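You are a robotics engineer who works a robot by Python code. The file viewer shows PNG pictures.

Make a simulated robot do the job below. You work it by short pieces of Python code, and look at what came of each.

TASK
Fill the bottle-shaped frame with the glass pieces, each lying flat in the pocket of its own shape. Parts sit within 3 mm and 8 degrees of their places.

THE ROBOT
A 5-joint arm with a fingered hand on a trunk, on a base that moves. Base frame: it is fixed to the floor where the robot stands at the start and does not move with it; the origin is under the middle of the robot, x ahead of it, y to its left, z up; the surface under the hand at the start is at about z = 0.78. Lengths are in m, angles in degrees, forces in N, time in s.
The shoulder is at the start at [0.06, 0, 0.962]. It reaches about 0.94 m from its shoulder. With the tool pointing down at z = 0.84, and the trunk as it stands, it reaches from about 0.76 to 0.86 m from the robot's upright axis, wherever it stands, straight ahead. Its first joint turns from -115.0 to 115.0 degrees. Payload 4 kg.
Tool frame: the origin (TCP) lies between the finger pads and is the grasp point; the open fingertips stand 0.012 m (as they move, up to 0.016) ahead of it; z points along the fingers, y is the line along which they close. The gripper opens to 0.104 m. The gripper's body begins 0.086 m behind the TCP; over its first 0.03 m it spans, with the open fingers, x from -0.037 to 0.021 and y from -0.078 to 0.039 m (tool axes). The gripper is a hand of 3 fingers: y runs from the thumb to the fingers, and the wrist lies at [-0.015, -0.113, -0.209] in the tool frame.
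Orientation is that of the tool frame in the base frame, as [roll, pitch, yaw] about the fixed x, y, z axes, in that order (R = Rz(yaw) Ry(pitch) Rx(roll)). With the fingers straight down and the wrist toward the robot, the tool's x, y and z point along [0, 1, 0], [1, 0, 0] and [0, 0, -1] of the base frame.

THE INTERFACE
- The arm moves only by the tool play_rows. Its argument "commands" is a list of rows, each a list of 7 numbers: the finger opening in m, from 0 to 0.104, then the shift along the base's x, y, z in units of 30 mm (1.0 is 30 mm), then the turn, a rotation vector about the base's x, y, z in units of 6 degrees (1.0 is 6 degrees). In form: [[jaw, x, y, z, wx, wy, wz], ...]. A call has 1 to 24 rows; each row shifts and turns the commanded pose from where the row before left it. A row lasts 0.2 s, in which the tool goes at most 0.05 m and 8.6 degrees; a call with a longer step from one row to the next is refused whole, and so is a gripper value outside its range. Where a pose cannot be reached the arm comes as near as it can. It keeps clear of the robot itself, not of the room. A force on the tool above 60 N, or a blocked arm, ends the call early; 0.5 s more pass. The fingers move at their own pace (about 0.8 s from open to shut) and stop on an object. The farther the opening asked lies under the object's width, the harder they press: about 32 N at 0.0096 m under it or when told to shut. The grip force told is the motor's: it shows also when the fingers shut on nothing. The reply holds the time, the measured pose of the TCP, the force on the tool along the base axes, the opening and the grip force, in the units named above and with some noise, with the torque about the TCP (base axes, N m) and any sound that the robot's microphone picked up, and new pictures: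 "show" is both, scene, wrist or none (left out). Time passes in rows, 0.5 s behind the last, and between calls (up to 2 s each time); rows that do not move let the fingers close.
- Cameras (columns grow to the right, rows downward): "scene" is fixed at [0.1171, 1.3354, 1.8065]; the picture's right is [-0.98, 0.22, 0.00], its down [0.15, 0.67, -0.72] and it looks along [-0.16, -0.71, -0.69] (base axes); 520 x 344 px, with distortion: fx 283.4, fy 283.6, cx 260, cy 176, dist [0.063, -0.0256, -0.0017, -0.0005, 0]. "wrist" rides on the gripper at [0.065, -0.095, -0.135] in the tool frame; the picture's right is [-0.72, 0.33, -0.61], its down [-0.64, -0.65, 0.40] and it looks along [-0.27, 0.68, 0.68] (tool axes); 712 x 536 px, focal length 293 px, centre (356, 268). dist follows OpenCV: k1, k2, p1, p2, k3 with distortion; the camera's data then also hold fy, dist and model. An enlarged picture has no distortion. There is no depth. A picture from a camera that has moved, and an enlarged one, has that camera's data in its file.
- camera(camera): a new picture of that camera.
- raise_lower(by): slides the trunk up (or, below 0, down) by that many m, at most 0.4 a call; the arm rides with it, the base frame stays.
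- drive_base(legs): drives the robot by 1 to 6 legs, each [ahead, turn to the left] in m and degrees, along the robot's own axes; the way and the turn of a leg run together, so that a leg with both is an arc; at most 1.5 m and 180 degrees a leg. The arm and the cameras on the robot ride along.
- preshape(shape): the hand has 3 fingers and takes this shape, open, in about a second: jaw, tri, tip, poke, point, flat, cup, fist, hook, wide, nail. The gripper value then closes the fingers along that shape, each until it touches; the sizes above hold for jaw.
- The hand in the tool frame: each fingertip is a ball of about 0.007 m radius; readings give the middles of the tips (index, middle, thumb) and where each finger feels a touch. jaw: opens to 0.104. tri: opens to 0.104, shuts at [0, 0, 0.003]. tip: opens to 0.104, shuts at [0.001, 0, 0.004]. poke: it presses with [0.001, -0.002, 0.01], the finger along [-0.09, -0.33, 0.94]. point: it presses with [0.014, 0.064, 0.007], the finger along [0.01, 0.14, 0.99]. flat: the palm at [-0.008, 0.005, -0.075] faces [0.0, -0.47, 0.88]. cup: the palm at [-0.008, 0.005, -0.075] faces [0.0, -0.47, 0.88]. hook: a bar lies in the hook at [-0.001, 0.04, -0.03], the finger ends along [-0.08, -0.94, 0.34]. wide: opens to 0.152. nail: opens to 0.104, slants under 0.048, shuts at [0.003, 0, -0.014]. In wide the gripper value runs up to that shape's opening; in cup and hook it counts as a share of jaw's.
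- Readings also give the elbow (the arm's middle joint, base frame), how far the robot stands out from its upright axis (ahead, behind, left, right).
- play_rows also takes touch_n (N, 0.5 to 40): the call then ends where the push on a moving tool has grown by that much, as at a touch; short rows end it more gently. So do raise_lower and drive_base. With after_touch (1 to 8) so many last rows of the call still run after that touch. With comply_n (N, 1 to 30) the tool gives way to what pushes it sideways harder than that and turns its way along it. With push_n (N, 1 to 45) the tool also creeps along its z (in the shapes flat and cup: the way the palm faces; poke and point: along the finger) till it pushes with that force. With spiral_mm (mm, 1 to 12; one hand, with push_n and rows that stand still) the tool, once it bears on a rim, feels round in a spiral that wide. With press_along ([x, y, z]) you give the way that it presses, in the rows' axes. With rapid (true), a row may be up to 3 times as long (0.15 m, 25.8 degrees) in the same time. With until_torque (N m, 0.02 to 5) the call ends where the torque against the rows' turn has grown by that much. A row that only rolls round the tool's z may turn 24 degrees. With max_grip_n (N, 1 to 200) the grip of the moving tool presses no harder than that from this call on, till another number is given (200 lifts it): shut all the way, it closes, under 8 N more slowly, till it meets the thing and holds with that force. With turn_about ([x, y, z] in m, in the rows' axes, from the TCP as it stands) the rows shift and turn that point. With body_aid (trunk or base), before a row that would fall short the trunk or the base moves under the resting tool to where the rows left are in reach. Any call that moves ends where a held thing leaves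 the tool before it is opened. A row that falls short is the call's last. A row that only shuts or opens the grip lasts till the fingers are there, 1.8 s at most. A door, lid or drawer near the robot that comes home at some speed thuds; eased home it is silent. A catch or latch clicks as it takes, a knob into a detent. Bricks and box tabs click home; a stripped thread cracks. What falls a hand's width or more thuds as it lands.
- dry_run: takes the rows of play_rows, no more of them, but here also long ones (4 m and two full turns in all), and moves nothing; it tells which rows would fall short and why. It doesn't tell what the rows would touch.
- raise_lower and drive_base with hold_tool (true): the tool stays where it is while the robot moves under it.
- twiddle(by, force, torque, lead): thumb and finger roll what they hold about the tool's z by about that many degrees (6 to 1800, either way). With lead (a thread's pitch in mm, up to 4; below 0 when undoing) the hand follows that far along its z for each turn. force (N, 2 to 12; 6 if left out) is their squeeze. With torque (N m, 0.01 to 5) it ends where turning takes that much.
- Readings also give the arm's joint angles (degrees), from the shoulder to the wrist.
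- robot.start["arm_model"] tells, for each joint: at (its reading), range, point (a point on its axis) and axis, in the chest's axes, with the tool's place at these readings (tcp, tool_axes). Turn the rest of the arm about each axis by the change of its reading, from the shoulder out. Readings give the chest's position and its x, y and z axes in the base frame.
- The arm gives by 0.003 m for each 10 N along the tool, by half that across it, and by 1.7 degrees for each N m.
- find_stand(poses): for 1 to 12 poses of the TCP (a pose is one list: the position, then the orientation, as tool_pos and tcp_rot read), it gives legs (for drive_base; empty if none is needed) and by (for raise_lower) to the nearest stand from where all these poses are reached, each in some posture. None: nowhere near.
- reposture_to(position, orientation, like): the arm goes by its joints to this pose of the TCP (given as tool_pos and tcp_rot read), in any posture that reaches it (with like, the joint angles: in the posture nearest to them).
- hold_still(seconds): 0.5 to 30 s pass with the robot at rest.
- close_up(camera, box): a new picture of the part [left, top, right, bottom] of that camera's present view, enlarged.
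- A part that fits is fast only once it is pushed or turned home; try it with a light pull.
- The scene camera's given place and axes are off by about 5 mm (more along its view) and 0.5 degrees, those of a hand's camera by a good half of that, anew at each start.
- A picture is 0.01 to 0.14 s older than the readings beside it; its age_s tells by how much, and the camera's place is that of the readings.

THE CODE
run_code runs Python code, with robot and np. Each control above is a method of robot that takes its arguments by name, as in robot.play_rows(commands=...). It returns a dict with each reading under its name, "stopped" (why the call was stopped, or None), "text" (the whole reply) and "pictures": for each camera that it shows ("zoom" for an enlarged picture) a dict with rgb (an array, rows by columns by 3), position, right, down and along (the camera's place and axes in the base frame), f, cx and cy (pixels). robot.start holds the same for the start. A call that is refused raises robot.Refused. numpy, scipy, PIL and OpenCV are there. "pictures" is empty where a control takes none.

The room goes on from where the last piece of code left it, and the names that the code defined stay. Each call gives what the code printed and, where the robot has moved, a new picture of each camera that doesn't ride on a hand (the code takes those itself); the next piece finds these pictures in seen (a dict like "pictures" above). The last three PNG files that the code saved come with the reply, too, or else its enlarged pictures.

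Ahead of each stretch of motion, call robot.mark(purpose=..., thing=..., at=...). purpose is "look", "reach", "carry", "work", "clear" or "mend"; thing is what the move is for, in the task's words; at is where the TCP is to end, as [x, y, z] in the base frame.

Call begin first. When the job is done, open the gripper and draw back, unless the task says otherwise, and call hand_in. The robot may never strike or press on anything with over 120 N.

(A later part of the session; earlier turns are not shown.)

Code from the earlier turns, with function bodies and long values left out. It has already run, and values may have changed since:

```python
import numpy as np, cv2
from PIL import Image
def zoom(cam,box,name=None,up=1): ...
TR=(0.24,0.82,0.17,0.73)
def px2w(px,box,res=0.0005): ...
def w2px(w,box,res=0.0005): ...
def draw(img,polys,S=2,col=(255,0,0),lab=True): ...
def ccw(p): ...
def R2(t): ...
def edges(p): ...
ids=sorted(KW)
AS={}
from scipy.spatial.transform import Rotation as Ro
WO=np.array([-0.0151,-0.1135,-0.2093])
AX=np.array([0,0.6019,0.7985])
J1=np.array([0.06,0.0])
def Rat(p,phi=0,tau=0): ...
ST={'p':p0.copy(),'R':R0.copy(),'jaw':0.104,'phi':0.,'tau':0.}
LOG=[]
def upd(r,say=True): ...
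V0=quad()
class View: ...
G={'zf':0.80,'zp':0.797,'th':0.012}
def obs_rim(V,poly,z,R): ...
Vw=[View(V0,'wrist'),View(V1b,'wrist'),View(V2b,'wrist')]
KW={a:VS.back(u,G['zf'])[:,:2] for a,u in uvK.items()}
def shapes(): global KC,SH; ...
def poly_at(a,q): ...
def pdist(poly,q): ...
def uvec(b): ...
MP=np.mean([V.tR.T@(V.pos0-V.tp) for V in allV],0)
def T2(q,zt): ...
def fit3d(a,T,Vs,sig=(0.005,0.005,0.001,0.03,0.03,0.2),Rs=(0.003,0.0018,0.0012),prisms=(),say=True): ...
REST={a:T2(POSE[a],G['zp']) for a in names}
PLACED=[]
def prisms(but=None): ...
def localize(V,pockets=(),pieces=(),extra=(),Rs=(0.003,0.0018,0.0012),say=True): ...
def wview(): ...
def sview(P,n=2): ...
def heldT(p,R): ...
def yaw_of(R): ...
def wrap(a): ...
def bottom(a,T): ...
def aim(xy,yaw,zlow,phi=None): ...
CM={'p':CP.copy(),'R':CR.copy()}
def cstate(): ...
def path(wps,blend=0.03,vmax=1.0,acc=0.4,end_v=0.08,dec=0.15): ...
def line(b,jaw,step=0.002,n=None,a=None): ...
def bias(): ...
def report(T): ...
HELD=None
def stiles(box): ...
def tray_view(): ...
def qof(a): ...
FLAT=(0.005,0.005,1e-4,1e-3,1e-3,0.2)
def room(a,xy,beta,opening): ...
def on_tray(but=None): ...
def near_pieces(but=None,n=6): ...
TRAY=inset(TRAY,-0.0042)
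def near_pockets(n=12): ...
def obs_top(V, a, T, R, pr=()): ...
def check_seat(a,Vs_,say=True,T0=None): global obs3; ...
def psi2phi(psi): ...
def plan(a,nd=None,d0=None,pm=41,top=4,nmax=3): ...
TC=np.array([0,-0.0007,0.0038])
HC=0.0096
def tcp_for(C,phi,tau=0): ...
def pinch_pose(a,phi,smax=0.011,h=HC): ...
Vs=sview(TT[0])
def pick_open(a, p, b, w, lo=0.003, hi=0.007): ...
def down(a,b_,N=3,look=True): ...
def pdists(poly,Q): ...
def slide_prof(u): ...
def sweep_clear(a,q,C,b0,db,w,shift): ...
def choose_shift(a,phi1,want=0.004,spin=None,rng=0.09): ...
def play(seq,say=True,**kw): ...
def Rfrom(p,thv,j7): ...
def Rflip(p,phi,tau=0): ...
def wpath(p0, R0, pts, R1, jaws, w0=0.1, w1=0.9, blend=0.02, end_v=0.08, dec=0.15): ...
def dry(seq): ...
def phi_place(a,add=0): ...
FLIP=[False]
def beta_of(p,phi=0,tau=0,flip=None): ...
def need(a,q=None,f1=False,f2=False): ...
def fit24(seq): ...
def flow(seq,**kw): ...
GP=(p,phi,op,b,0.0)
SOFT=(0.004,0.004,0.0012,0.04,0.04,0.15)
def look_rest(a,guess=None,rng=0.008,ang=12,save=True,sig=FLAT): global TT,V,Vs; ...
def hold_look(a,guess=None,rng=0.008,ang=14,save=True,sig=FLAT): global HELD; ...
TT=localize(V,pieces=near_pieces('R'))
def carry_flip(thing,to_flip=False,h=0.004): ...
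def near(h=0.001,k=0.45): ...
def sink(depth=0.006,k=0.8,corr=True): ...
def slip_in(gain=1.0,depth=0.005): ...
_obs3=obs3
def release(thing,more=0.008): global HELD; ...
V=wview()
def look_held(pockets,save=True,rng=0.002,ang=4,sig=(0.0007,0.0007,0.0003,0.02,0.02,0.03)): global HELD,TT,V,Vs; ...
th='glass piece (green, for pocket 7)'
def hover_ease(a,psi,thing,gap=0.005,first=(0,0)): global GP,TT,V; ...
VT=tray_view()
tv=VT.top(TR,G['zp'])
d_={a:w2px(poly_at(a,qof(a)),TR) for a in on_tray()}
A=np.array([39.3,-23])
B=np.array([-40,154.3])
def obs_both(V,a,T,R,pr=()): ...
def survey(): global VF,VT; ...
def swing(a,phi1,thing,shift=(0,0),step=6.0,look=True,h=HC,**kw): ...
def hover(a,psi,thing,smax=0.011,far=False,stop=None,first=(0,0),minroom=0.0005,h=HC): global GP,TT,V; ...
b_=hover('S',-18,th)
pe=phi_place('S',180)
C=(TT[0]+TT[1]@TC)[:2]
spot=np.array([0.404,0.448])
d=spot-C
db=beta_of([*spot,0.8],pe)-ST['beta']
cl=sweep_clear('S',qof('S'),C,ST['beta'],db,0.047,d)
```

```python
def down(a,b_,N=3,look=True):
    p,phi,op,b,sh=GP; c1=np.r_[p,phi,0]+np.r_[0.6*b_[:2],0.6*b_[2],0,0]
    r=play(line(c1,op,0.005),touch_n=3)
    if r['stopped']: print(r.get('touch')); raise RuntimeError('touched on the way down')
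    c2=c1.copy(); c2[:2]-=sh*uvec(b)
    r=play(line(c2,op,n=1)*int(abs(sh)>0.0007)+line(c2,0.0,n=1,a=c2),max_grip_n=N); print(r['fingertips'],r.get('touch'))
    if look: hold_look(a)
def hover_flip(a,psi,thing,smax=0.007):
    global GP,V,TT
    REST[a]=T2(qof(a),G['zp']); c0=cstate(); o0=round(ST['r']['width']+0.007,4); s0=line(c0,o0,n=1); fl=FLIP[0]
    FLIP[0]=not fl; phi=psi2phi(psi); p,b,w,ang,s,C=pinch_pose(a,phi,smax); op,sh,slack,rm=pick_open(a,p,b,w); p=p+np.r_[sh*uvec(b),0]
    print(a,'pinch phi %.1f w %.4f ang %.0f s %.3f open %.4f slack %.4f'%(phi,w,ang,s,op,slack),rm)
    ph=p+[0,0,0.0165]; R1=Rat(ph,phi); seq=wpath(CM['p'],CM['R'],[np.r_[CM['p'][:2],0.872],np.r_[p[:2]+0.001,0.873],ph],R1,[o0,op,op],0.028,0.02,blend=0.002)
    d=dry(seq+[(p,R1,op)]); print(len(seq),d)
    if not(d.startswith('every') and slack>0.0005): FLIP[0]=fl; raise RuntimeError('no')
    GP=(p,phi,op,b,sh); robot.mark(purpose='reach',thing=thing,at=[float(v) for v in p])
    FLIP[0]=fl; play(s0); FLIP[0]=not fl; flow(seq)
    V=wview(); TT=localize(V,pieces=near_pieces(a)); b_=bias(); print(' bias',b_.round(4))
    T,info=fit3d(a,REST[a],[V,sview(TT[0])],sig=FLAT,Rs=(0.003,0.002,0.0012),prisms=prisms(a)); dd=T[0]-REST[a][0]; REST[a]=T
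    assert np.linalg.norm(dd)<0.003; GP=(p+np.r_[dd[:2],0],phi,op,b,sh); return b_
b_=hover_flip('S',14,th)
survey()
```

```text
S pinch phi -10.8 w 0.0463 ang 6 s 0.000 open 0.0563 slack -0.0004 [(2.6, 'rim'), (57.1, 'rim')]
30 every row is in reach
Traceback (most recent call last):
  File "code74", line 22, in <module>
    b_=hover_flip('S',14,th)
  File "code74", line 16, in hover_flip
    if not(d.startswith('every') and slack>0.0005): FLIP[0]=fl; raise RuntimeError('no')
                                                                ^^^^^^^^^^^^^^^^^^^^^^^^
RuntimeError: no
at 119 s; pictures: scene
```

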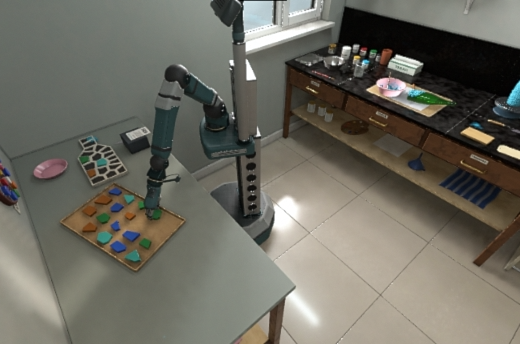

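```python
d=0.005*uvec(50); q=qof('S'); p=np.r_[q[:2]+d+[0.001,0.002],0.80]; R1=Rflip(p,-11)
seq=wpath(CM['p'],CM['R'],[CM['p']+[0,0,0.07],p+[0,0,0.073],p],R1,[0.05]*3,0.028,0.035,blend=0.002); dd=dry(seq); print(np.linalg.norm(p[:2]-J1),dd)
assert dd.startswith('every')
robot.mark(purpose='carry',thing=th,at=list(CM['p']+np.r_[d,0]))
c=cstate(); c[:2]+=d; play(line(c,0,0.0025)); hold_look('S',q+np.r_[d,0],0.004,6,sig=SOFT)
b_=hover_flip('S',14,th)
survey()
```

```text
0.5673477827493595 every row is in reach
t 119.3 p [0.405, 0.4523, 0.8002] beta 68.06 phi -12.30 tau -0.29 F [-1.2, -0.4, 1.3] w 0.0435 g 3.2 stop None
 loc n 103 in 0.90 true-read mm [-0.38 -0.67 -0.05] deg [-0.1   0.04  0.12]
 fit S p [0.4026 0.4496 0.7985] yaw -132.04 tilt x 0.14 y -0.10 (149, 0.89, [36, 14, 39, 32, 12])
  score 0.45
 in hand mm [ 1.4 -2.6  1.4] tips over floor [9.8, 10.5] need -179.5 bias [ 1.900e-03  1.000e-04 -3.000e-04  5.890e-02  1.863e-01]
S pinch phi -10.8 w 0.0463 ang 7 s 0.000 open 0.0571 slack 0.0038 [(7.6, 'rim'), (62.1, 'rim')]
30 every row is in reach
t 120.6 p [0.4052, 0.4524, 0.7999] beta 68.06 phi -12.30 tau -0.29 F [-0.2, -0.1, 0.1] w 0.0506 g 0.1 stop None
t 125.9 p [0.4029, 0.4477, 0.8151] beta -112.84 phi -11.00 tau -0.29 F [-0.2, 0.1, -0.6] w 0.0557 g 0.1 stop None
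 loc n 182 in 0.96 true-read mm [ 0.17 -2.25  0.24] deg [-0.03  0.08 -0.04]
 bias [0.0004 0.0045 0.0008 0.2093 0.3634]
 fit S p [0.403  0.4491 0.7983] yaw -132.39 tilt x -0.01 y -0.00 (156, 0.96, [32, 5, 40, 59, 14])
no edges C
no edges G
survey: doubtful [('C', 0.0, None), ('G', 0.0, None), ('P', 0.1, (20, 0.95, [9, 10, 0, 0]))] frame edges 1117 median off mm 0.15
at 126 s; pictures: scene, a.png
```

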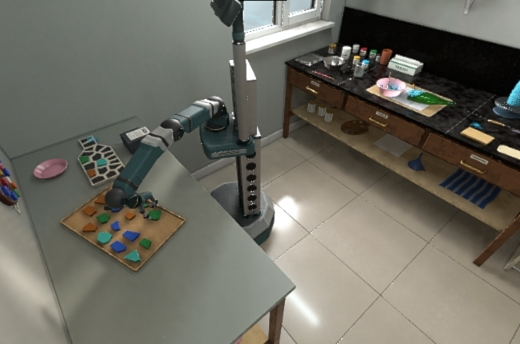

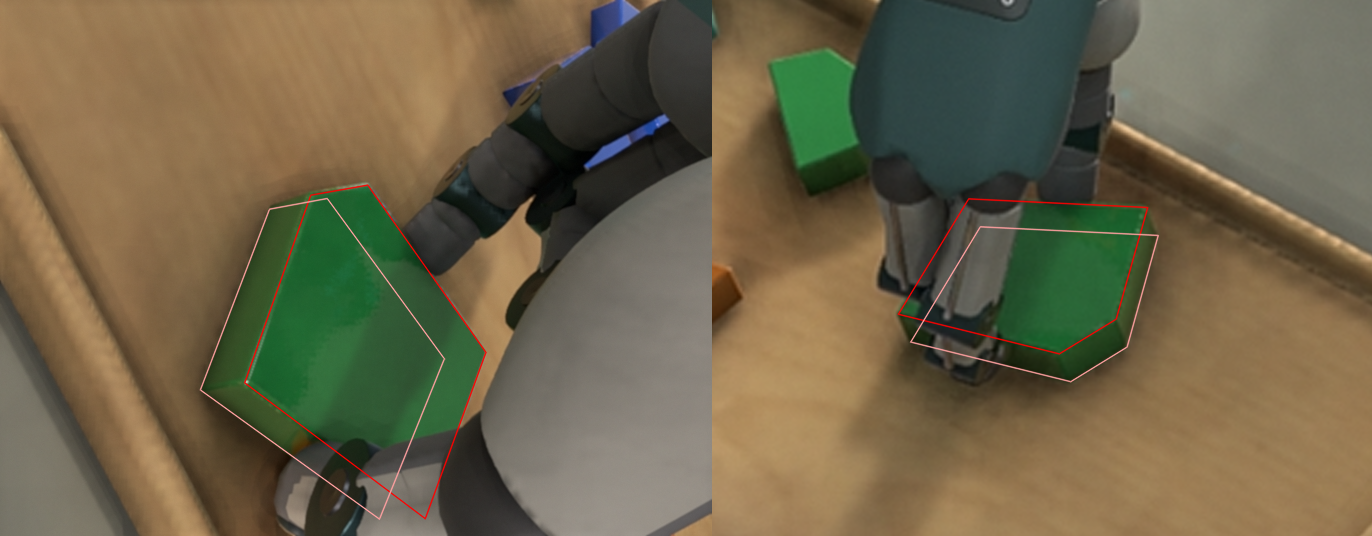

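```python
down('S',b_,N=7)
HELD0=HELD
def finger_floor(a,p,R,tips=None):
    # how much lower the hand may go before a fingertip meets the frame or a placed neighbour
    tips=tips or ST['r']['fingertips']; out=[]
    for t,sph in ((tips[0],[((0,0,0),0.0066),((0,0.005,-0.005),0.007),((0,0.011,-0.010),0.0075)]),(tips[2],[((0,-0.0025,0),0.0088),((0,-0.004,-0.006),0.0088)])):
        best=(9,None)
        for o,r_ in sph:
            c=p+R@(np.array(t)+o); best=min(best,(c[2]-r_-G['zf'],'frame'))
            for b in PLACED:
                d=max(0,pdist(poly_at(b,np.r_[KC[AS[b]],0]),c[:2]))
                if d<r_: best=min(best,(c[2]-np.sqrt(r_*r_-d*d)-G['zs'],b))
        out.append((round(float(best[0])*1000,1),best[1]))
    return out
FLIP[0]=False; x=aim(KC[7],0,G['zf']); print(x,finger_floor('S',x[:3],Rat(x[:3],x[3],x[4]))); FLIP[0]=True
BIAS0=np.array([-0.0012,0.001,0.0018,0,0.3])
carry_flip(th,h=0.009)
```

```text
t 127.0 p [0.4035, 0.4504, 0.8006] beta -112.74 phi -11.00 tau -0.29 F [0.4, -0.1, 0.8] w 0.0557 g 0.1 stop None
t 128.5 p [0.4046, 0.449, 0.7987] beta -112.92 phi -11.10 tau -0.39 F [-0.3, -0.3, -0.4] w 0.0425 g 6.6 stop None
[[-0.001, 0.0286, 0.0045], [-0.0094, -0.0039, -0.0515], [-0.0004, -0.03, 0.0031]] [[0.0011, 0.0231, 0.0044], None, [-0.0008, -0.0239, 0.0028]]
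 loc n 188 in 0.95 true-read mm [-1.14 -2.38  0.84] deg [ 0.04 -0.1   0.12]
 fit S p [0.4031 0.4492 0.7983] yaw -132.43 tilt x -0.01 y -0.01 (131, 0.82, [16, 3, 33, 42, 14])
  score 0.45
 in hand mm [-1.1 -2.2  1.5] tips over floor [9.1, 10.0] need 3.9 bias [1.000e-04 4.000e-03 7.000e-04 1.986e-01 3.187e-01]
[  0.73850314   0.04925322   0.81318568 -12.29736588  -0.31516553] [(3.2, 'frame'), (-1.4, 'O')]
26 every row is in reach
t 133.7 p [0.7371, 0.0479, 0.8244] beta 19.76 phi -12.40 tau -0.29 F [-0.2, 0.4, -0.3] w 0.04 g 6.6 stop None
[[0.0016, 0.0273, 0.0035], [-0.0085, -0.0017, -0.0581], [-0.0029, -0.0295, 0.0034]] [[0.0001, 0.0233, 0.0036], None, [-0.0028, -0.0249, 0.0026]]
 loc n 407 in 0.95 true-read mm [ 0.3  -0.07  0.06] deg [ 0.02 -0.09  0.04]
 (coarse moved)
 fit S p [0.7352 0.0452 0.8229] yaw 2.97 tilt x -1.99 y -0.30 (177, 0.67, [14, 7, 15, 38, 45])
 since pick: mm [-0.24 -0.8   0.39] deg [-0.1 -0.6 -2.9] score 0.65
 err mm [-1.76 -2.12] yaw 2.98 play [-2.5 -2.  -0.9  2.3  1.6] bottom over rim [10.8 12.4 12.7 12.1 10.5]
 bias [-1.000e-04  2.400e-03 -5.000e-04  1.180e-01  3.676e-01]
at 134 s; pictures: scene, a.png
```

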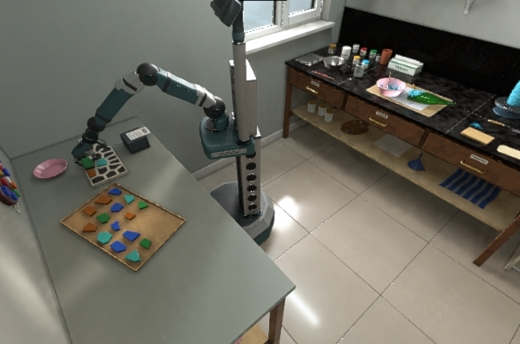

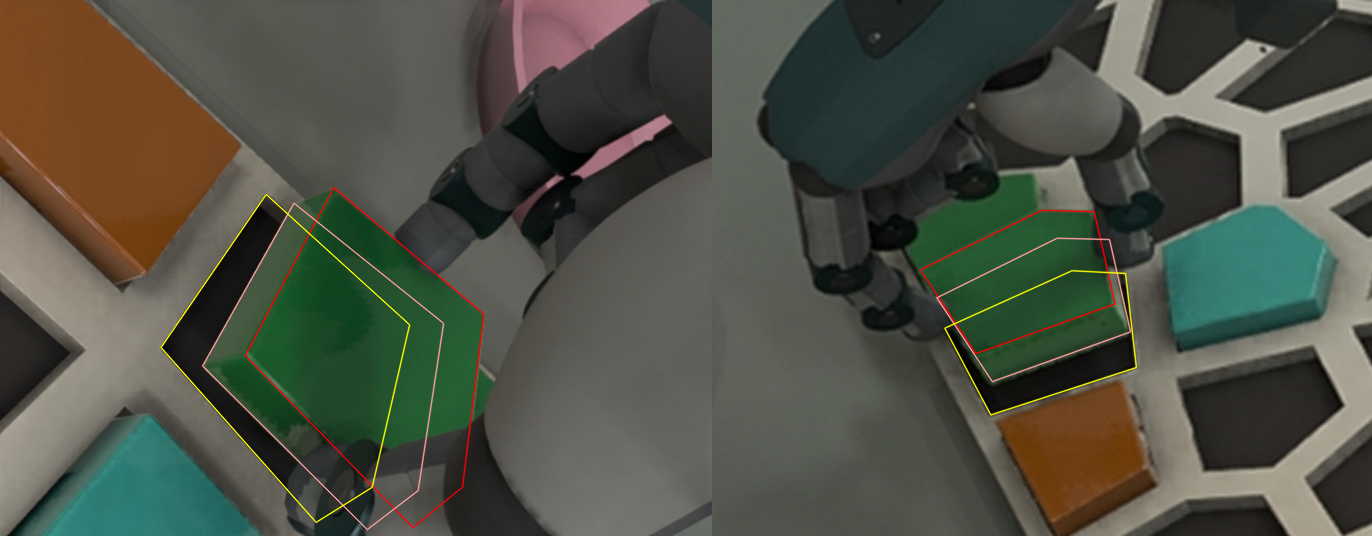

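```python
for vs in ([V],[V,Vs]):
    T,_=fit3d('S',heldT(*TT),vs,sig=(0.0015,0.0015,0.0004,0.03,0.03,0.05),Rs=(0.0015,0.001),prisms=prisms('S')); report(T)
HELD=HELD0=('S',TT[1].T@(T[0]-TT[0]),TT[1].T@T[1])
BS=np.array([-0.0007,0.0009,0.0008])
def slow_to(h,k=0.25,step=0.001,tau_add=0,off=(0,0),touch=1.6):
    a=HELD[0]; T=heldT(*TT); b=bias(); c0=cstate(); x=aim(KC[AS[a]]+off,0,G['zf']+h)
    if abs(yaw_of(T[1]))<0.7 and abs(x[4]-(c0[4]-b[4]))<1.6:
        cb=T[0]+T[1]@[0,0,-G['th']*0.75]; x=c0-b; x[:2]+=KC[AS[a]]+off-cb[:2]; x[2]+=G['zf']+h-bottom(a,T)[:,2].min()
    b[:3]=k*b[:3]+(1-k)*BS; c=x+b; m=c.copy(); m[2]=c[2]+max(0,min(0.005,c0[2]-c[2]-0.001))
    r=play(line(m,0,0.002,n=max(2,int(np.ceil(np.linalg.norm((m-c0)[:3])/0.002))))+line(c,0,step,a=m),touch_n=touch); print(r['fingertips'],r.get('touch'))
    T=look_held(near_pockets()); print(' bias',bias().round(4),'fingers may sink',finger_floor(a,*TT)); return T
T=slow_to(0.0025)
```

```text
fit S p [0.7353 0.0453 0.8226] yaw 2.27 tilt x -3.02 y -0.35 (113, 0.86, [17, 0, 15, 25, 40])
 err mm [-1.59 -2.22] yaw 2.28 play [-2.1 -2.  -0.8  2.5  2. ] bottom over rim [10.1 12.6 12.9 12.   9.6]
 fit S p [0.7354 0.0452 0.8226] yaw 2.41 tilt x -2.59 y -0.35 (174, 0.75, [19, 7, 15, 43, 46])
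 err mm [-1.51 -2.23] yaw 2.42 play [-2.1 -2.  -0.9  2.3  2. ] bottom over rim [10.2 12.4 12.7 11.9  9.8]
t 135.6 p [0.7396, 0.0507, 0.8179] beta 17.55 phi -10.80 tau -0.79 F [-0.2, -0.3, -0.1] w 0.0407 g 6.7 stop None
[[0.0006, 0.0274, 0.0038], [-0.0085, -0.0017, -0.0581], [-0.0012, -0.0299, 0.0033]] [[0.0003, 0.0234, 0.0039], None, [-0.0014, -0.0254, 0.0028]]
 loc n 370 in 0.96 true-read mm [ 0.03 -0.39 -1.22] deg [ 0.07 -0.03  0.13]
 fit S p [0.7379 0.0481 0.8148] yaw -1.54 tilt x -0.95 y -0.31 (139, 0.83, [15, 7, 14, 45, 35])
 since pick: mm [ 0.16  0.44 -0.08] deg [ 0.2 -0.1  1.8] score 0.60
 err mm [0.99 0.93] yaw -1.53 play [ 1.6  1.9  0.7 -0.9 -0.1] bottom over rim [3.  3.8 4.  3.8 3. ]
 bias [-0.0012  0.0006 -0.      0.1865  0.2744] fingers may sink [(7.2, 'frame'), (5.0, 'O')]
at 136 s; pictures: scene, a.png
```

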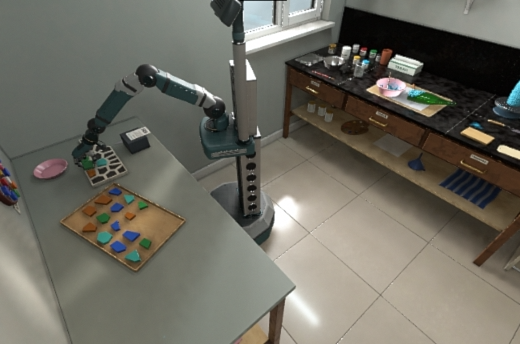

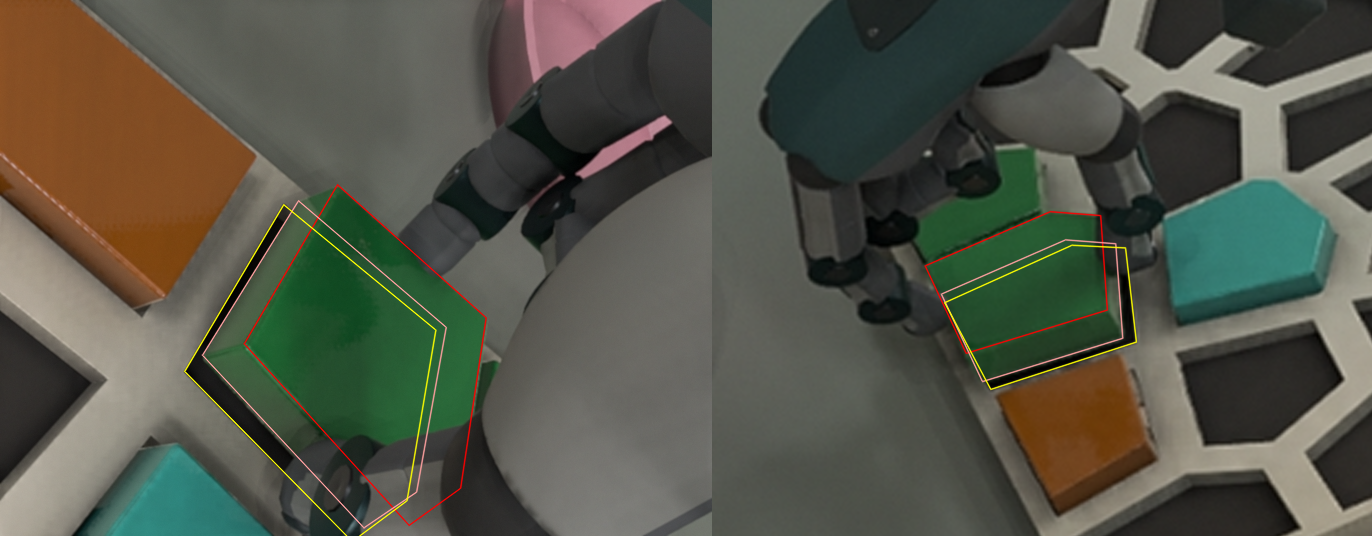

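```python
for i in range(2):
    r=upd(robot.hold_still(seconds=0.5)); print(r['fingertips'])
HELD0=HELD; T=look_held(near_pockets())
```

```text
t 136.1 p [0.7408, 0.0513, 0.8165] beta 17.55 phi -10.80 tau -0.79 F [-0.6, 1.1, -0.7] w 0.0407 g 6.9 stop None
[[0.0006, 0.0274, 0.0038], [-0.0085, -0.0017, -0.0581], [-0.0012, -0.0299, 0.0033]]
t 136.6 p [0.7407, 0.0514, 0.8165] beta 17.55 phi -10.80 tau -0.79 F [-0.7, 0.0, -0.6] w 0.0407 g 6.6 stop None
[[0.0006, 0.0274, 0.0038], [-0.0085, -0.0017, -0.0581], [-0.0012, -0.0299, 0.0033]]
 loc n 373 in 0.92 true-read mm [ 0.02 -1.11 -0.27] deg [0.04 0.03 0.12]
 fit S p [0.7392 0.0481 0.8141] yaw -1.88 tilt x -1.62 y -0.39 (141, 0.83, [16, 7, 15, 46, 33])
 since pick: mm [0.01 0.19 0.25] deg [ 0.1 -0.7  0.3] score 0.62
 err mm [2.29 0.83] yaw -1.88 play [ 2.7  2.1 -0.2 -2.2  0.4] bottom over rim [2.  3.4 3.7 3.4 1.9]
at 137 s; pictures: scene, a.png
```

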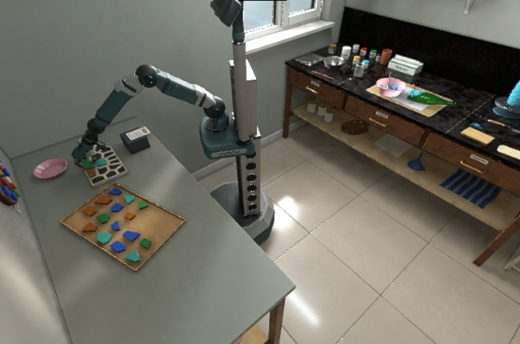

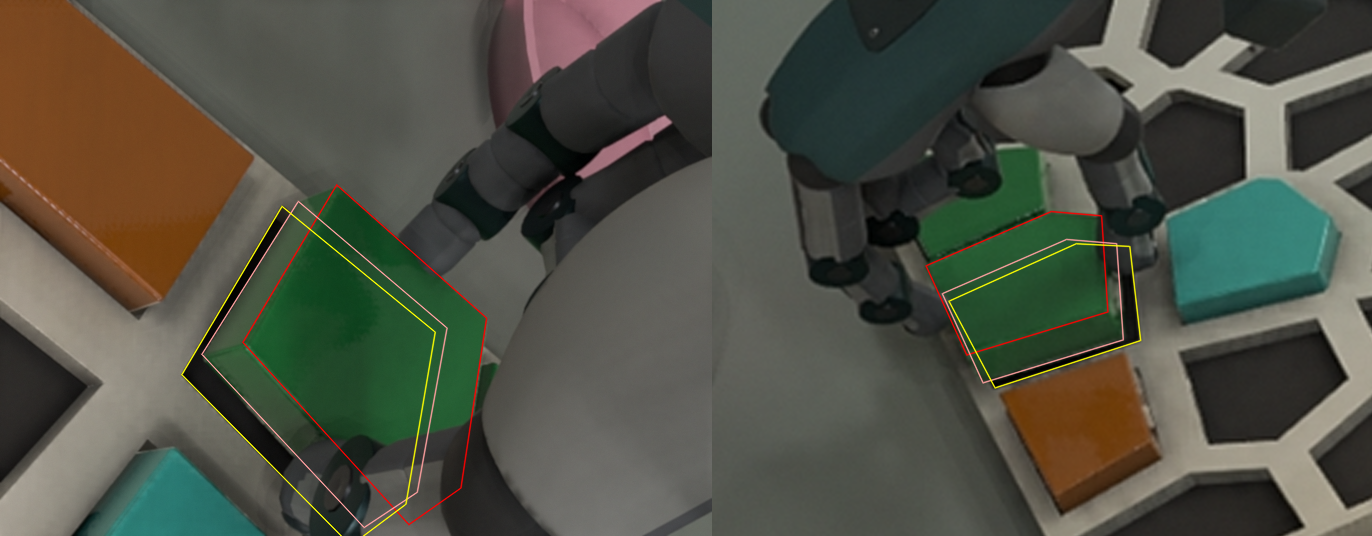

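```python
def settle(n=1):
    for i in range(n):
        p=ST['p'].copy(); r=upd(robot.hold_still(seconds=0.5),False)
    print(' settled by',((ST['p']-p)*1000).round(1),r['fingertips'],r.get('touch'))
def fine(h,k=0.7,step=0.001,off=(0,0),touch=1.6,wait=True):
    global HELD0
    a=HELD[0]; T=heldT(*TT); b=bias(); c0=cstate(); x=aim(KC[AS[a]]+off,0,G['zf']+h)
    if abs(yaw_of(T[1]))<0.7 and abs(x[4]-(c0[4]-b[4]))<1.6:
        cb=T[0]+T[1]@[0,0,-G['th']*0.75]; x=c0-b; x[:2]+=KC[AS[a]]+off-cb[:2]; x[2]+=G['zf']+h-bottom(a,T)[:,2].min()
    b[:3]=k*b[:3]+(1-k)*BS; c=x+b
    r=play(line(c,0,step),touch_n=touch)
    if wait: settle()
    T=look_held(near_pockets()); print(' bias',bias().round(4),'fingers may sink',finger_floor(a,*TT)); return T
T=fine(0.001)
```

```text
t 137.7 p [0.7385, 0.0493, 0.8168] beta 19.51 phi -12.40 tau -0.98 F [-0.1, 0.6, -0.8] w 0.0407 g 6.7 stop None
 settled by [-0.1 -0.2  0. ] [[0.0006, 0.0274, 0.0038], [-0.0085, -0.0017, -0.0581], [-0.0012, -0.0299, 0.0033]] [[-0.0002, 0.0228, 0.0043], None, [-0.0015, -0.0249, 0.0026]]
 loc n 382 in 0.94 true-read mm [-0.78 -0.37 -0.57] deg [0.01 0.03 0.06]
 fit S p [0.736  0.0465 0.8142] yaw 0.22 tilt x -2.91 y -1.22 (154, 0.81, [22, 6, 14, 44, 39])
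 since pick: mm [0.07 0.02 0.15] deg [-0.  -0.5  0.1] score 0.63
 err mm [-0.77 -1.01] yaw 0.25 play [-0.1 -0.3  0.3  2.   1.8] bottom over rim [1.3 3.9 4.5 4.2 1.5]
 bias [-0.0012  0.0018  0.0003  0.2159  0.2718] fingers may sink [(6.8, 'frame'), (0.3, 'O')]
at 138 s; pictures: scene, a.png
```

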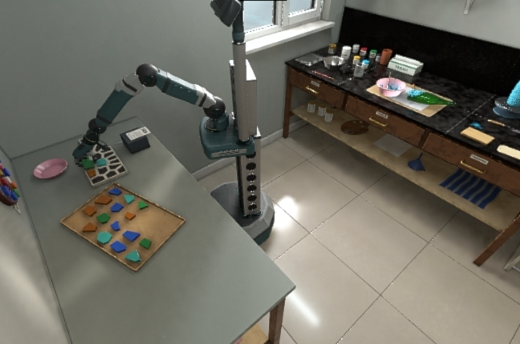

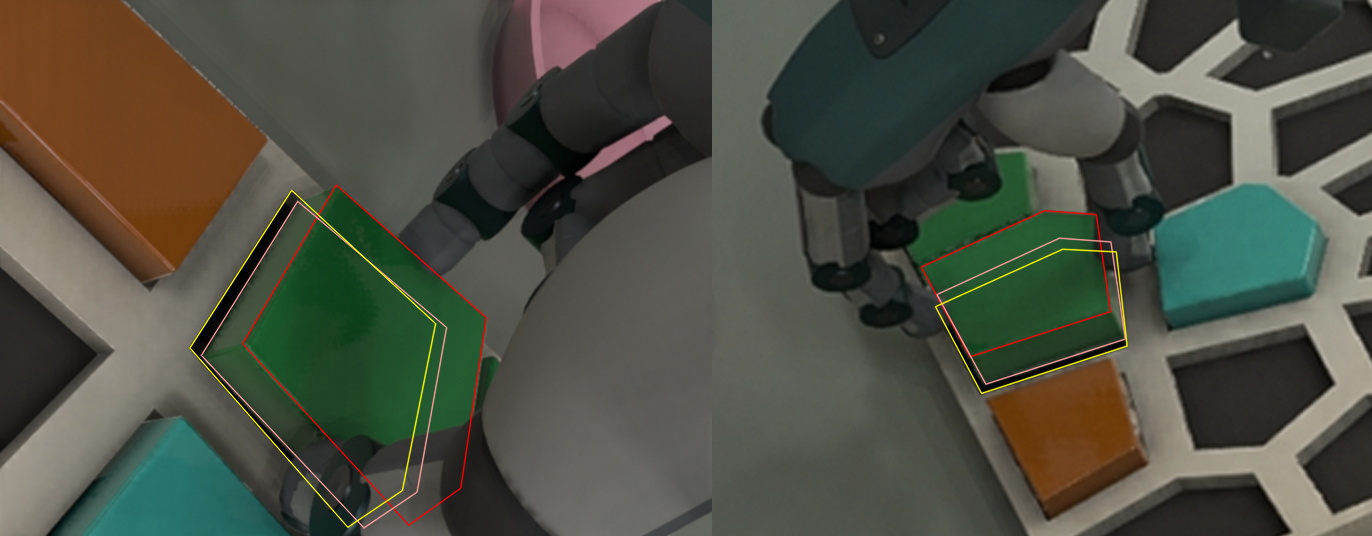

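```python
BS=np.array([-0.0011,0.0011,0.0007])
def sink(depth=0.005,k=0.6,touch=1.6,off=(0,0)):
    a=HELD[0]; T=heldT(*TT); b=bias(); c0=cstate(); cb=T[0]+T[1]@[0,0,-G['th']*0.75]; c=c0.copy()
    c[:2]+=KC[AS[a]]+off-cb[:2]+(1-k)*(BS[:2]-b[:2]); c[2]-=max(0,bottom(a,T)[:,2].min()-G['zf']-0.001); c2=c.copy(); c2[2]-=depth
    r=play(line(c,0,n=3)+line(c2,0,0.001,a=c),touch_n=touch); print(r.get('touch')); settle()
    T=look_held(near_pockets()); print(' bias',bias().round(4),'fingers may sink',finger_floor(a,*TT)); return T
T=sink(0.005)
```

```text
t 140.4 p [0.7385, 0.0516, 0.8126] beta 19.59 phi -12.30 tau -0.88 F [0.4, -0.5, -0.4] w 0.0407 g 7.1 stop None
[[-0.0008, 0.0232, 0.0048], None, [-0.0007, -0.0237, 0.0031]]
 settled by [0. 0. 0.] [[0.0006, 0.0274, 0.0038], [-0.0085, -0.0017, -0.0581], [-0.0012, -0.0299, 0.0033]] [[0.0003, 0.0232, 0.0041], None, [-0.0013, -0.0243, 0.0031]]
 loc n 369 in 0.94 true-read mm [ 0.23 -1.58 -0.84] deg [-0.01 -0.01  0.03]
 fit S p [0.7375 0.0479 0.8097] yaw 0.04 tilt x -2.98 y -0.79 (117, 0.94, [9, 7, 14, 47, 33])
 since pick: mm [0.03 0.45 0.27] deg [ 0.4 -0.5  0.2] score 0.62
 err mm [0.69 0.35] yaw 0.07 play [1.7 1.4 0.8 0.2 1.1] bottom over rim [-3.1 -0.5 -0.  -0.6 -3.2]
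 bias [-0.0015  0.0012 -0.0005  0.1428  0.2104] fingers may sink [(2.4, 'frame'), (-2.2, 'O')]
at 141 s; pictures: scene, a.png
```

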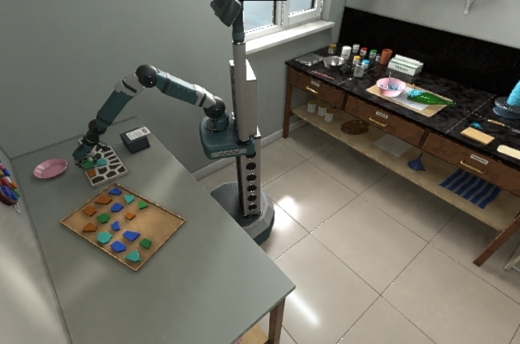

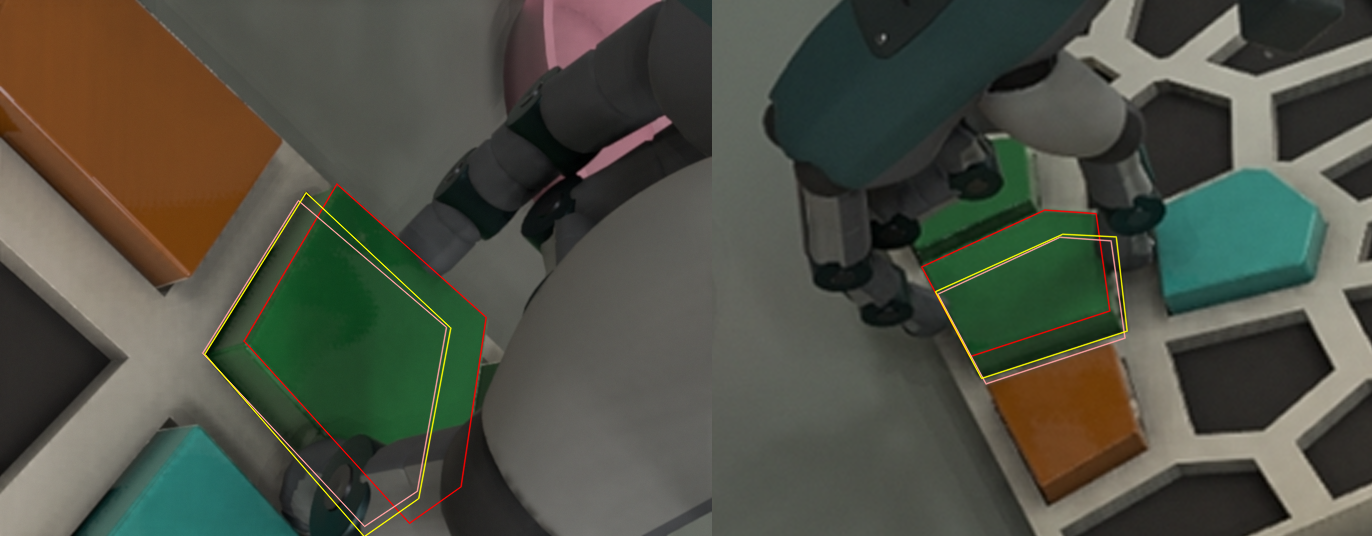

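```python
release(th,more=0.006); print(ST['r']['fingertips']); check_seat('O',[Vs]);
```

```text
t 141.8 p [0.7384, 0.0506, 0.8119] beta 19.61 phi -12.40 tau -0.98 F [1.2, 0.4, 1.1] w 0.046 g 0.1 stop None
[None, None, [0.002, -0.0346, 0.0053]]
 loc n 381 in 0.90 true-read mm [ 0.82 -1.23 -0.27] deg [ 0.07  0.06 -0.02]
 seat S 315 d mm [1.2 0.4] yaw -0.2 top over rim [7.1 7.7 7.8 7.4 6.9] (146, 0.94, [11, 7, 36, 54, 29])
 seat S None d mm [1.1 0.5] yaw -0.2 top over rim [7.2 7.8 7.8 7.4 6.9] (147, 0.93, [11, 7, 36, 54, 28])
[[-0.0005, 0.0299, 0.0041], [-0.0085, -0.0017, -0.0581], [0.0, -0.0313, 0.0033]]
 seat O d mm [-0.7  -0.25] yaw 0.5 top over rim [6.9 7.2 7.6 7.7 7.7 7.1] (81, 0.81, [13, 16, 0, 14, 1, 22])
at 142 s; pictures: scene, a.png
```

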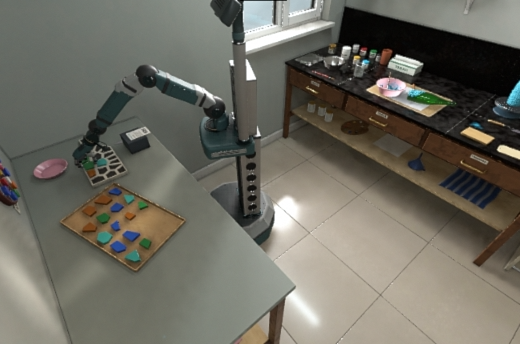

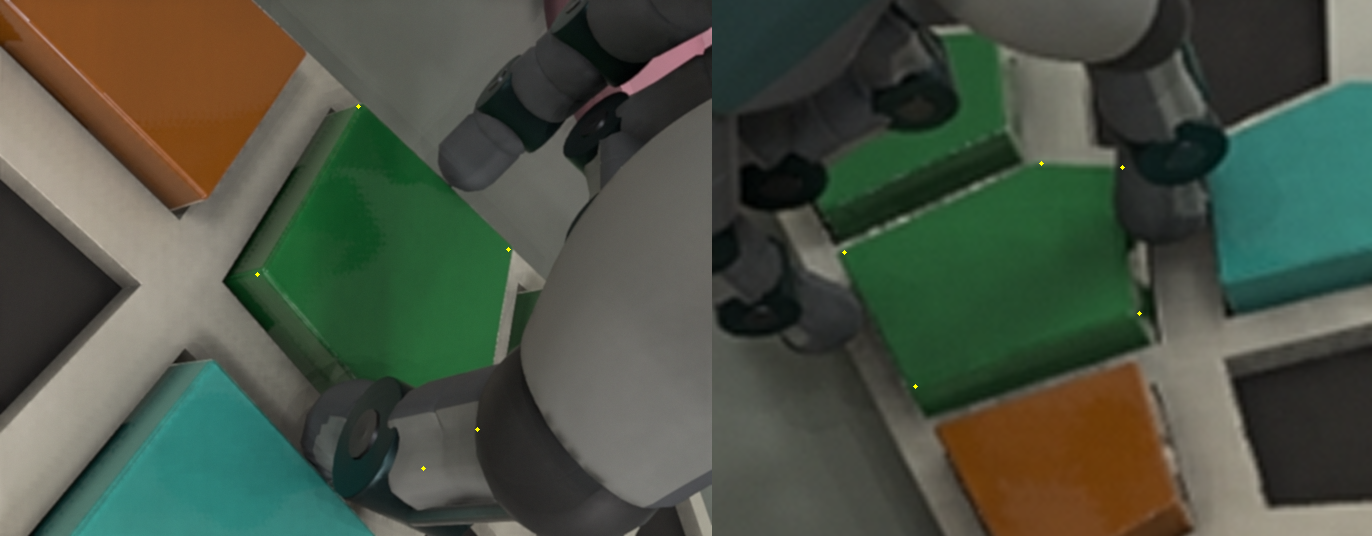

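```python
survey()
def options(a,top=2,pm=43):
    for c,h,f in plan(a,top=top,pm=pm):
        p,b,w,ang,s,C=pinch_pose(a,psi2phi(h[0][0])); print(' ',a,AS[a],'need %.0f'%need(a),c,h,f,'room',room(a,p[:2],b,w))
for a in on_tray(): options(a,1)
```

```text
survey: doubtful [('R', 'placed', 0.7, (26, 0.88, [0, 1, 3, 19]))] frame edges 786 median off mm 0.14
  A 1 need 84 85 [(14, 37, 17), (-37, 24, 13)] None room [(39.6, 'rim'), (9.0, 'B')]
  B 18 need -73 64 [(38, -35, 17)] None room [(13.2, 'A'), (4.8, 'C')]
  C 13 need 97 114 [(18, 43, 18), (-41, 31, 16)] None room [(9.5, 'B'), (0.7, 'rim')]
  D 14 need -69 97 [(32, -37, 23)] None room [(9.4, 'rim'), (8.0, 'E')]
  E 5 need 10 31 [(2, 12, 4)] None room [(9.0, 'D'), (5.8, 'F')]
  F 2 need -90 66 [(28, -32, 15), (34, 4, 13)] None room [(12.1, 'E'), (13.7, 'G')]
  G 6 need -83 168 [(14, -43, 27), (43, 17, 19)] None room [(12.6, 'F'), (-1.6, 'rim')]
  H 9 need -64 95 [(-6, -37, 19), (41, 8, 16)] None room [(9.3, 'J'), (22.7, 'I')]
  I 10 need 114 99 [(-2, 37, 18), (-41, 34, 7)] None room [(21.3, 'H'), (18.7, 'P')]
  J 12 need 10 31 [(6, 16, 2)] None room [(0.7, 'rim'), (6.1, 'H')]
  K 15 need 99 128 [(-24, 43, 20), (-43, -11, 18)] None room [(6.7, 'rim'), (8.4, 'L')]
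  L 19 need -43 45 [(10, -33, 14)] None room [(10.6, 'K'), (52.2, 'N')]
  M 17 need 9 47 [(-14, -5, 18)] None room [(3.3, 'rim'), (14.7, 'N')]
  N 3 need -157 131 [(10, -37, 18), (41, -37, 17), (35, 3, 14)] None room [(15.3, 'M'), (33.5, 'L')]
  P 16 need 125 140 [(-24, 43, 24), (-43, 15, 17)] None room [(33.5, 'I'), (1.3, 'rim')]
at 142 s; pictures: 880_zoom.png, 881_zoom.png, 882_zoom.png
```

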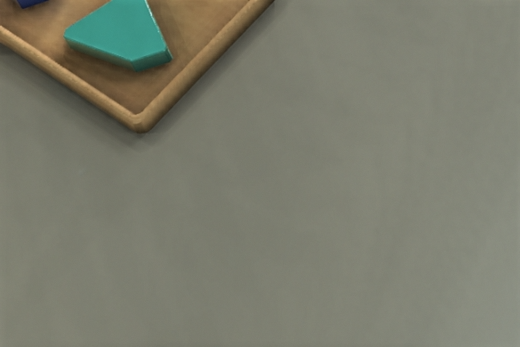

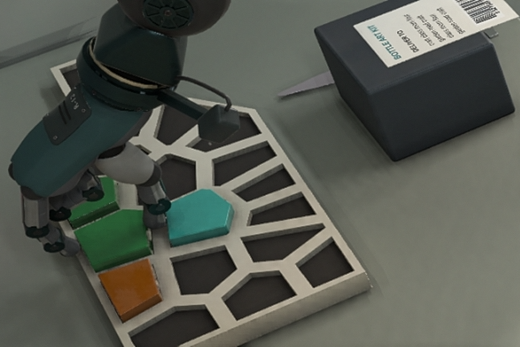

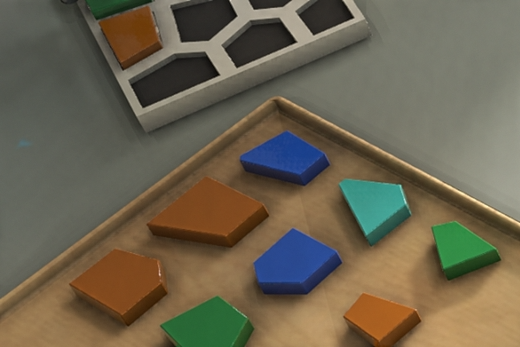

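```python
B_=(0.40,1.00,-0.42,0.05); res=0.0008
Vn=View(stiles((40,100,170,170)),'scene')
d_={k:w2px(KW[k],B_,res) for k in (16,17,18,19)}
ims=[draw(V_.top(B_,0.783,res),d_,1) for V_ in (Vn,Vw[0])]
Image.fromarray(np.hstack(ims)).save('a.png')
z=zoom('scene',[50,105,140,165]); Image.fromarray(cv2.resize(z['rgb'],None,fx=2,fy=2,interpolation=cv2.INTER_CUBIC)).save('b.png')
Image.fromarray(V0[3]['rgb']).save('c.png')
```

```text
at 142 s; pictures: a.png, b.png, c.png
```

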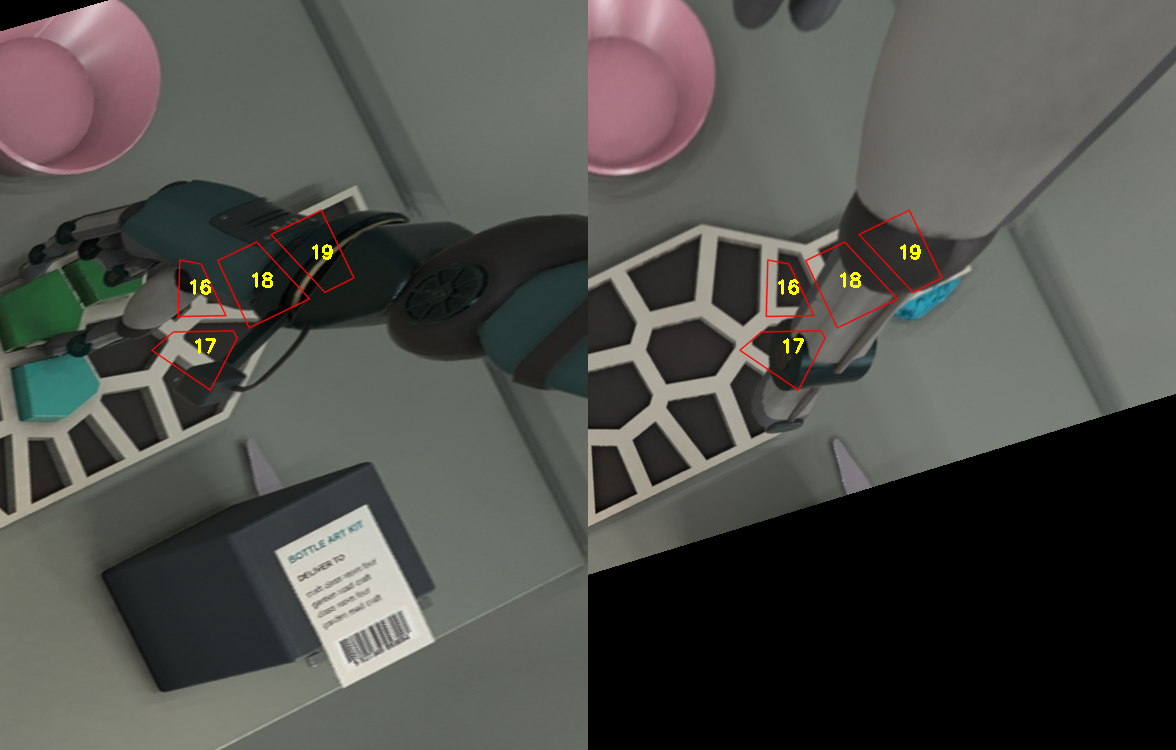

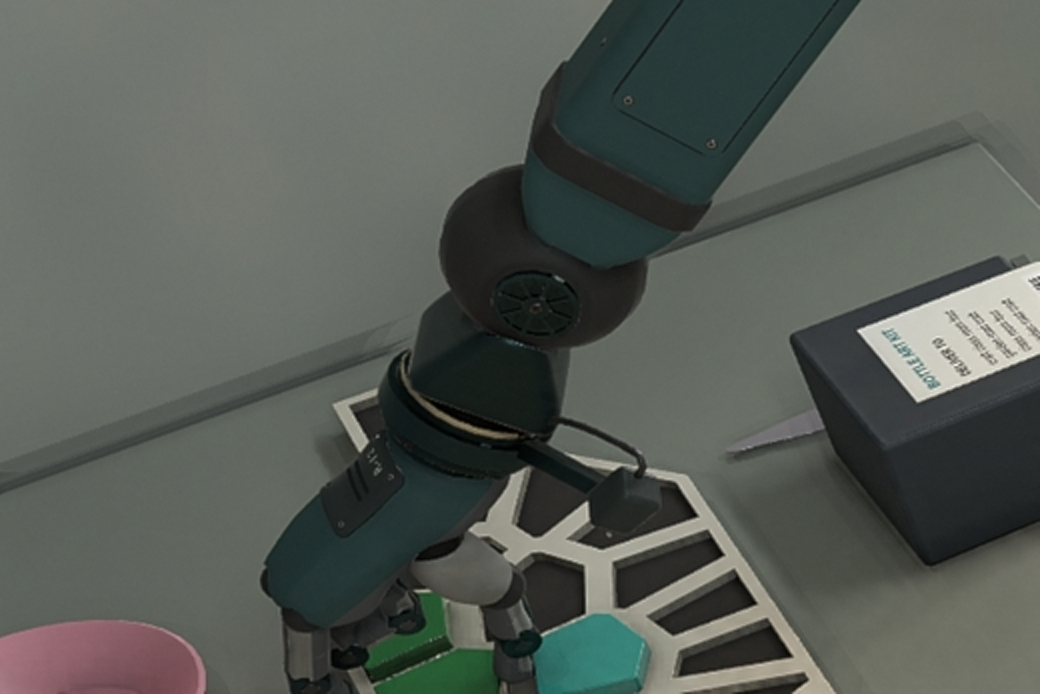

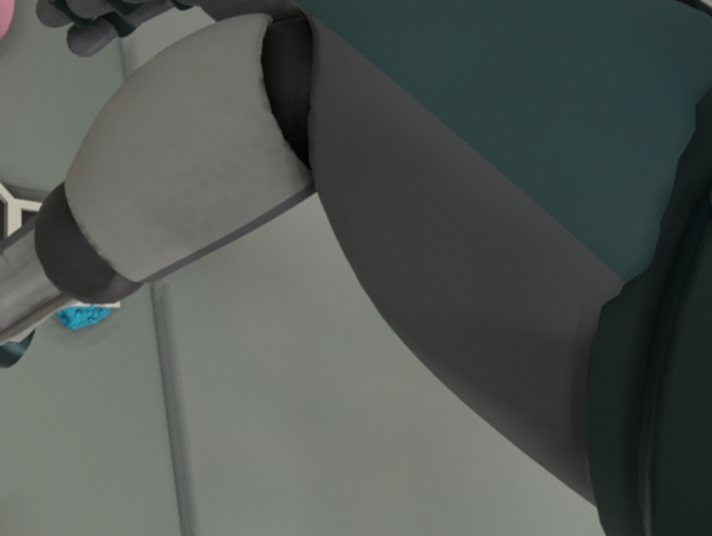

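```python
Vz=View([z],'scene'); U=lambda px:(np.array(px,float)[None]/2-[z['cx'],z['cy']])/z['f']
b0=Vz.back(U((930,563)),0.782)[0]; hs=np.arange(0.8,0.95,0.001); hb=hs[np.argmin([np.linalg.norm(Vz.back(U((890,445)),h)[0][:2]-b0[:2]) for h in hs])]
c1,c2,c3=[Vz.back(U(px),hb)[0][:2] for px in ((890,445),(792,335),(1000,257))]; BOX=ccw(np.array([c1,c2,c3,c1+c3-c2])); BOXZ=hb; print(b0,hb,BOX.round(3))
HP=np.array([[x_,y_,z_] for x_ in (-0.037,0.021) for y_ in (-0.078,-0.02,0.039) for z_ in (-0.086,-0.116)]+[[x_,y_,-0.05] for x_ in (-0.022,0.018) for y_ in (-0.062,0.065)]+[[x_,y_,-0.025] for x_ in (-0.012,0.012) for y_ in (-0.05,0.058)]
 +[list(MP+0.022*np.array(v)) for v in np.r_[np.eye(3),-np.eye(3)]]+[list(WO+AX*0.07+0.05*(np.cos(t)*np.array([1,0,0])+np.sin(t)*np.cross(AX,[1,0,0]))) for t in np.arange(0,6.28,0.5)])
def body_clear(p,R):
    P=p+HP@R.T; d=pdists(BOX,P[:,:2]); box=np.hypot(np.maximum(d,0),np.maximum(P[:,2]-BOXZ,0)).min()
    wall=((P[:,:2]-px2w((300,0),B_,0.0008))@np.array([-0.45,0.893])).min()
    return {'box':round(float(box),3),'wall':round(float(wall),3),'floor':round(float(P[:,2].min()-G['zs']),3)}
for a,psi in (('L',-33),('L',34),('B',-35),('D',-37),('C',31),('I',34),('M',-5),('K',-11),('H',8),('P',15)):
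    p=np.r_[KC[AS[a]],0.811]; print(a,psi,body_clear(p,Rat(p,psi2phi(psi))))
th='glass piece (blue, for pocket 19)'
b_=hover('L',8,th,far=True); down('L',b_,N=4)
pe=phi_place('L'); d,cl=choose_shift('L',pe); print(pe)
assert cl>0.002
swing('L',pe,th,d)
```

```text
[ 0.54163232 -0.03447026  0.782     ] 0.8520000000000001 [[ 0.445 -0.083]
 [ 0.501 -0.186]
 [ 0.595 -0.139]
 [ 0.539 -0.036]]
L -33 {'box': 0.092, 'wall': 0.006, 'floor': 0.02}
L 34 {'box': 0.068, 'wall': 0.075, 'floor': 0.02}
B -35 {'box': 0.054, 'wall': 0.058, 'floor': 0.019}
D -37 {'box': 0.009, 'wall': 0.167, 'floor': 0.018}
C 31 {'box': 0.037, 'wall': 0.29, 'floor': 0.021}
I 34 {'box': 0.038, 'wall': 0.327, 'floor': 0.02}
M -5 {'box': 0.057, 'wall': 0.137, 'floor': 0.029}
K -11 {'box': 0.107, 'wall': 0.151, 'floor': 0.027}
H 8 {'box': 0.049, 'wall': 0.336, 'floor': 0.028}
P 15 {'box': 0.107, 'wall': 0.146, 'floor': 0.027}
L pinch phi -6.1 w 0.0340 ang 13 s 0.000 open 0.0463 slack 0.0053 [(10.6, 'K'), (51.4, 'N')]
t 146.5 p [0.4915, 0.5393, 0.8164] beta 58.82 phi -6.30 tau -0.20 F [0.1, 0.5, -0.7] w 0.0467 g 0.0 stop None
 loc n 354 in 0.85 true-read mm [-0.42  0.46  0.24] deg [0.08 0.01 0.07]
 bias [-0.0005  0.0003 -0.0004  0.1692  0.2646]
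 fit L p [0.4905 0.5394 0.7984] yaw 109.62 tilt x 0.01 y 0.02 (146, 0.88, [0, 39, 26, 64])
t 147.8 p [0.491, 0.5407, 0.7998] beta 58.83 phi -6.20 tau -0.30 F [0.1, 0.3, -0.4] w 0.0467 g 0.0 stop None
t 149.5 p [0.4926, 0.5395, 0.7992] beta 58.82 phi -6.20 tau -0.20 F [-0.3, 0.1, -0.1] w 0.0298 g 4.1 stop None
[[0.0002, 0.0214, 0.0038], [-0.0092, -0.0031, -0.052], [-0.0001, -0.0234, 0.0028]] [[0.0008, 0.0163, 0.0043], None, [0.0015, -0.0165, 0.0033]]
 loc n 307 in 0.88 true-read mm [-1.14  1.25 -0.71] deg [ 0.06 -0.08  0.02]
 fit L p [0.4901 0.539  0.7983] yaw 110.96 tilt x 0.00 y -0.00 (117, 0.93, [0, 34, 26, 49])
  score 0.50
 in hand mm [ 0.3 -2.2  0.1] tips over floor [8.5, 9.2] need -44.4 bias [-7.000e-04  2.000e-04  1.000e-03  1.589e-01  2.954e-01]
 slide mm [0. 0.] clear 0.0119 margin 0.0079
30.62796279110115
t 152.3 p [0.4932, 0.5374, 0.8007] beta 14.15 phi 30.80 tau -0.09 F [0.1, -0.6, -1.2] w 0.0293 g 3.9 stop None
[[0.0002, 0.0214, 0.0038], [-0.0096, -0.0033, -0.0551], [-0.0001, -0.0234, 0.0028]] [[0.0011, 0.017, 0.0044], None, [0.0003, -0.0165, 0.0041]]
 expect [ 0.4898  0.5403 66.2856]
 loc n 287 in 0.72 true-read mm [-0.38  0.98 -0.84] deg [0.01 0.03 0.06]
 fit L p [0.4907 0.5405 0.7992] yaw 66.99 tilt x 1.59 y -1.11 (149, 0.81, [11, 52, 25, 32])
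  score 0.57
 in hand mm [ 1.9 -1.6  1.8] tips over floor [10.4, 11.0] need -0.4 bias [-1.000e-03  1.000e-04 -7.000e-04 -1.837e-01  6.090e-02]
at 152 s; pictures: scene, a.png
```

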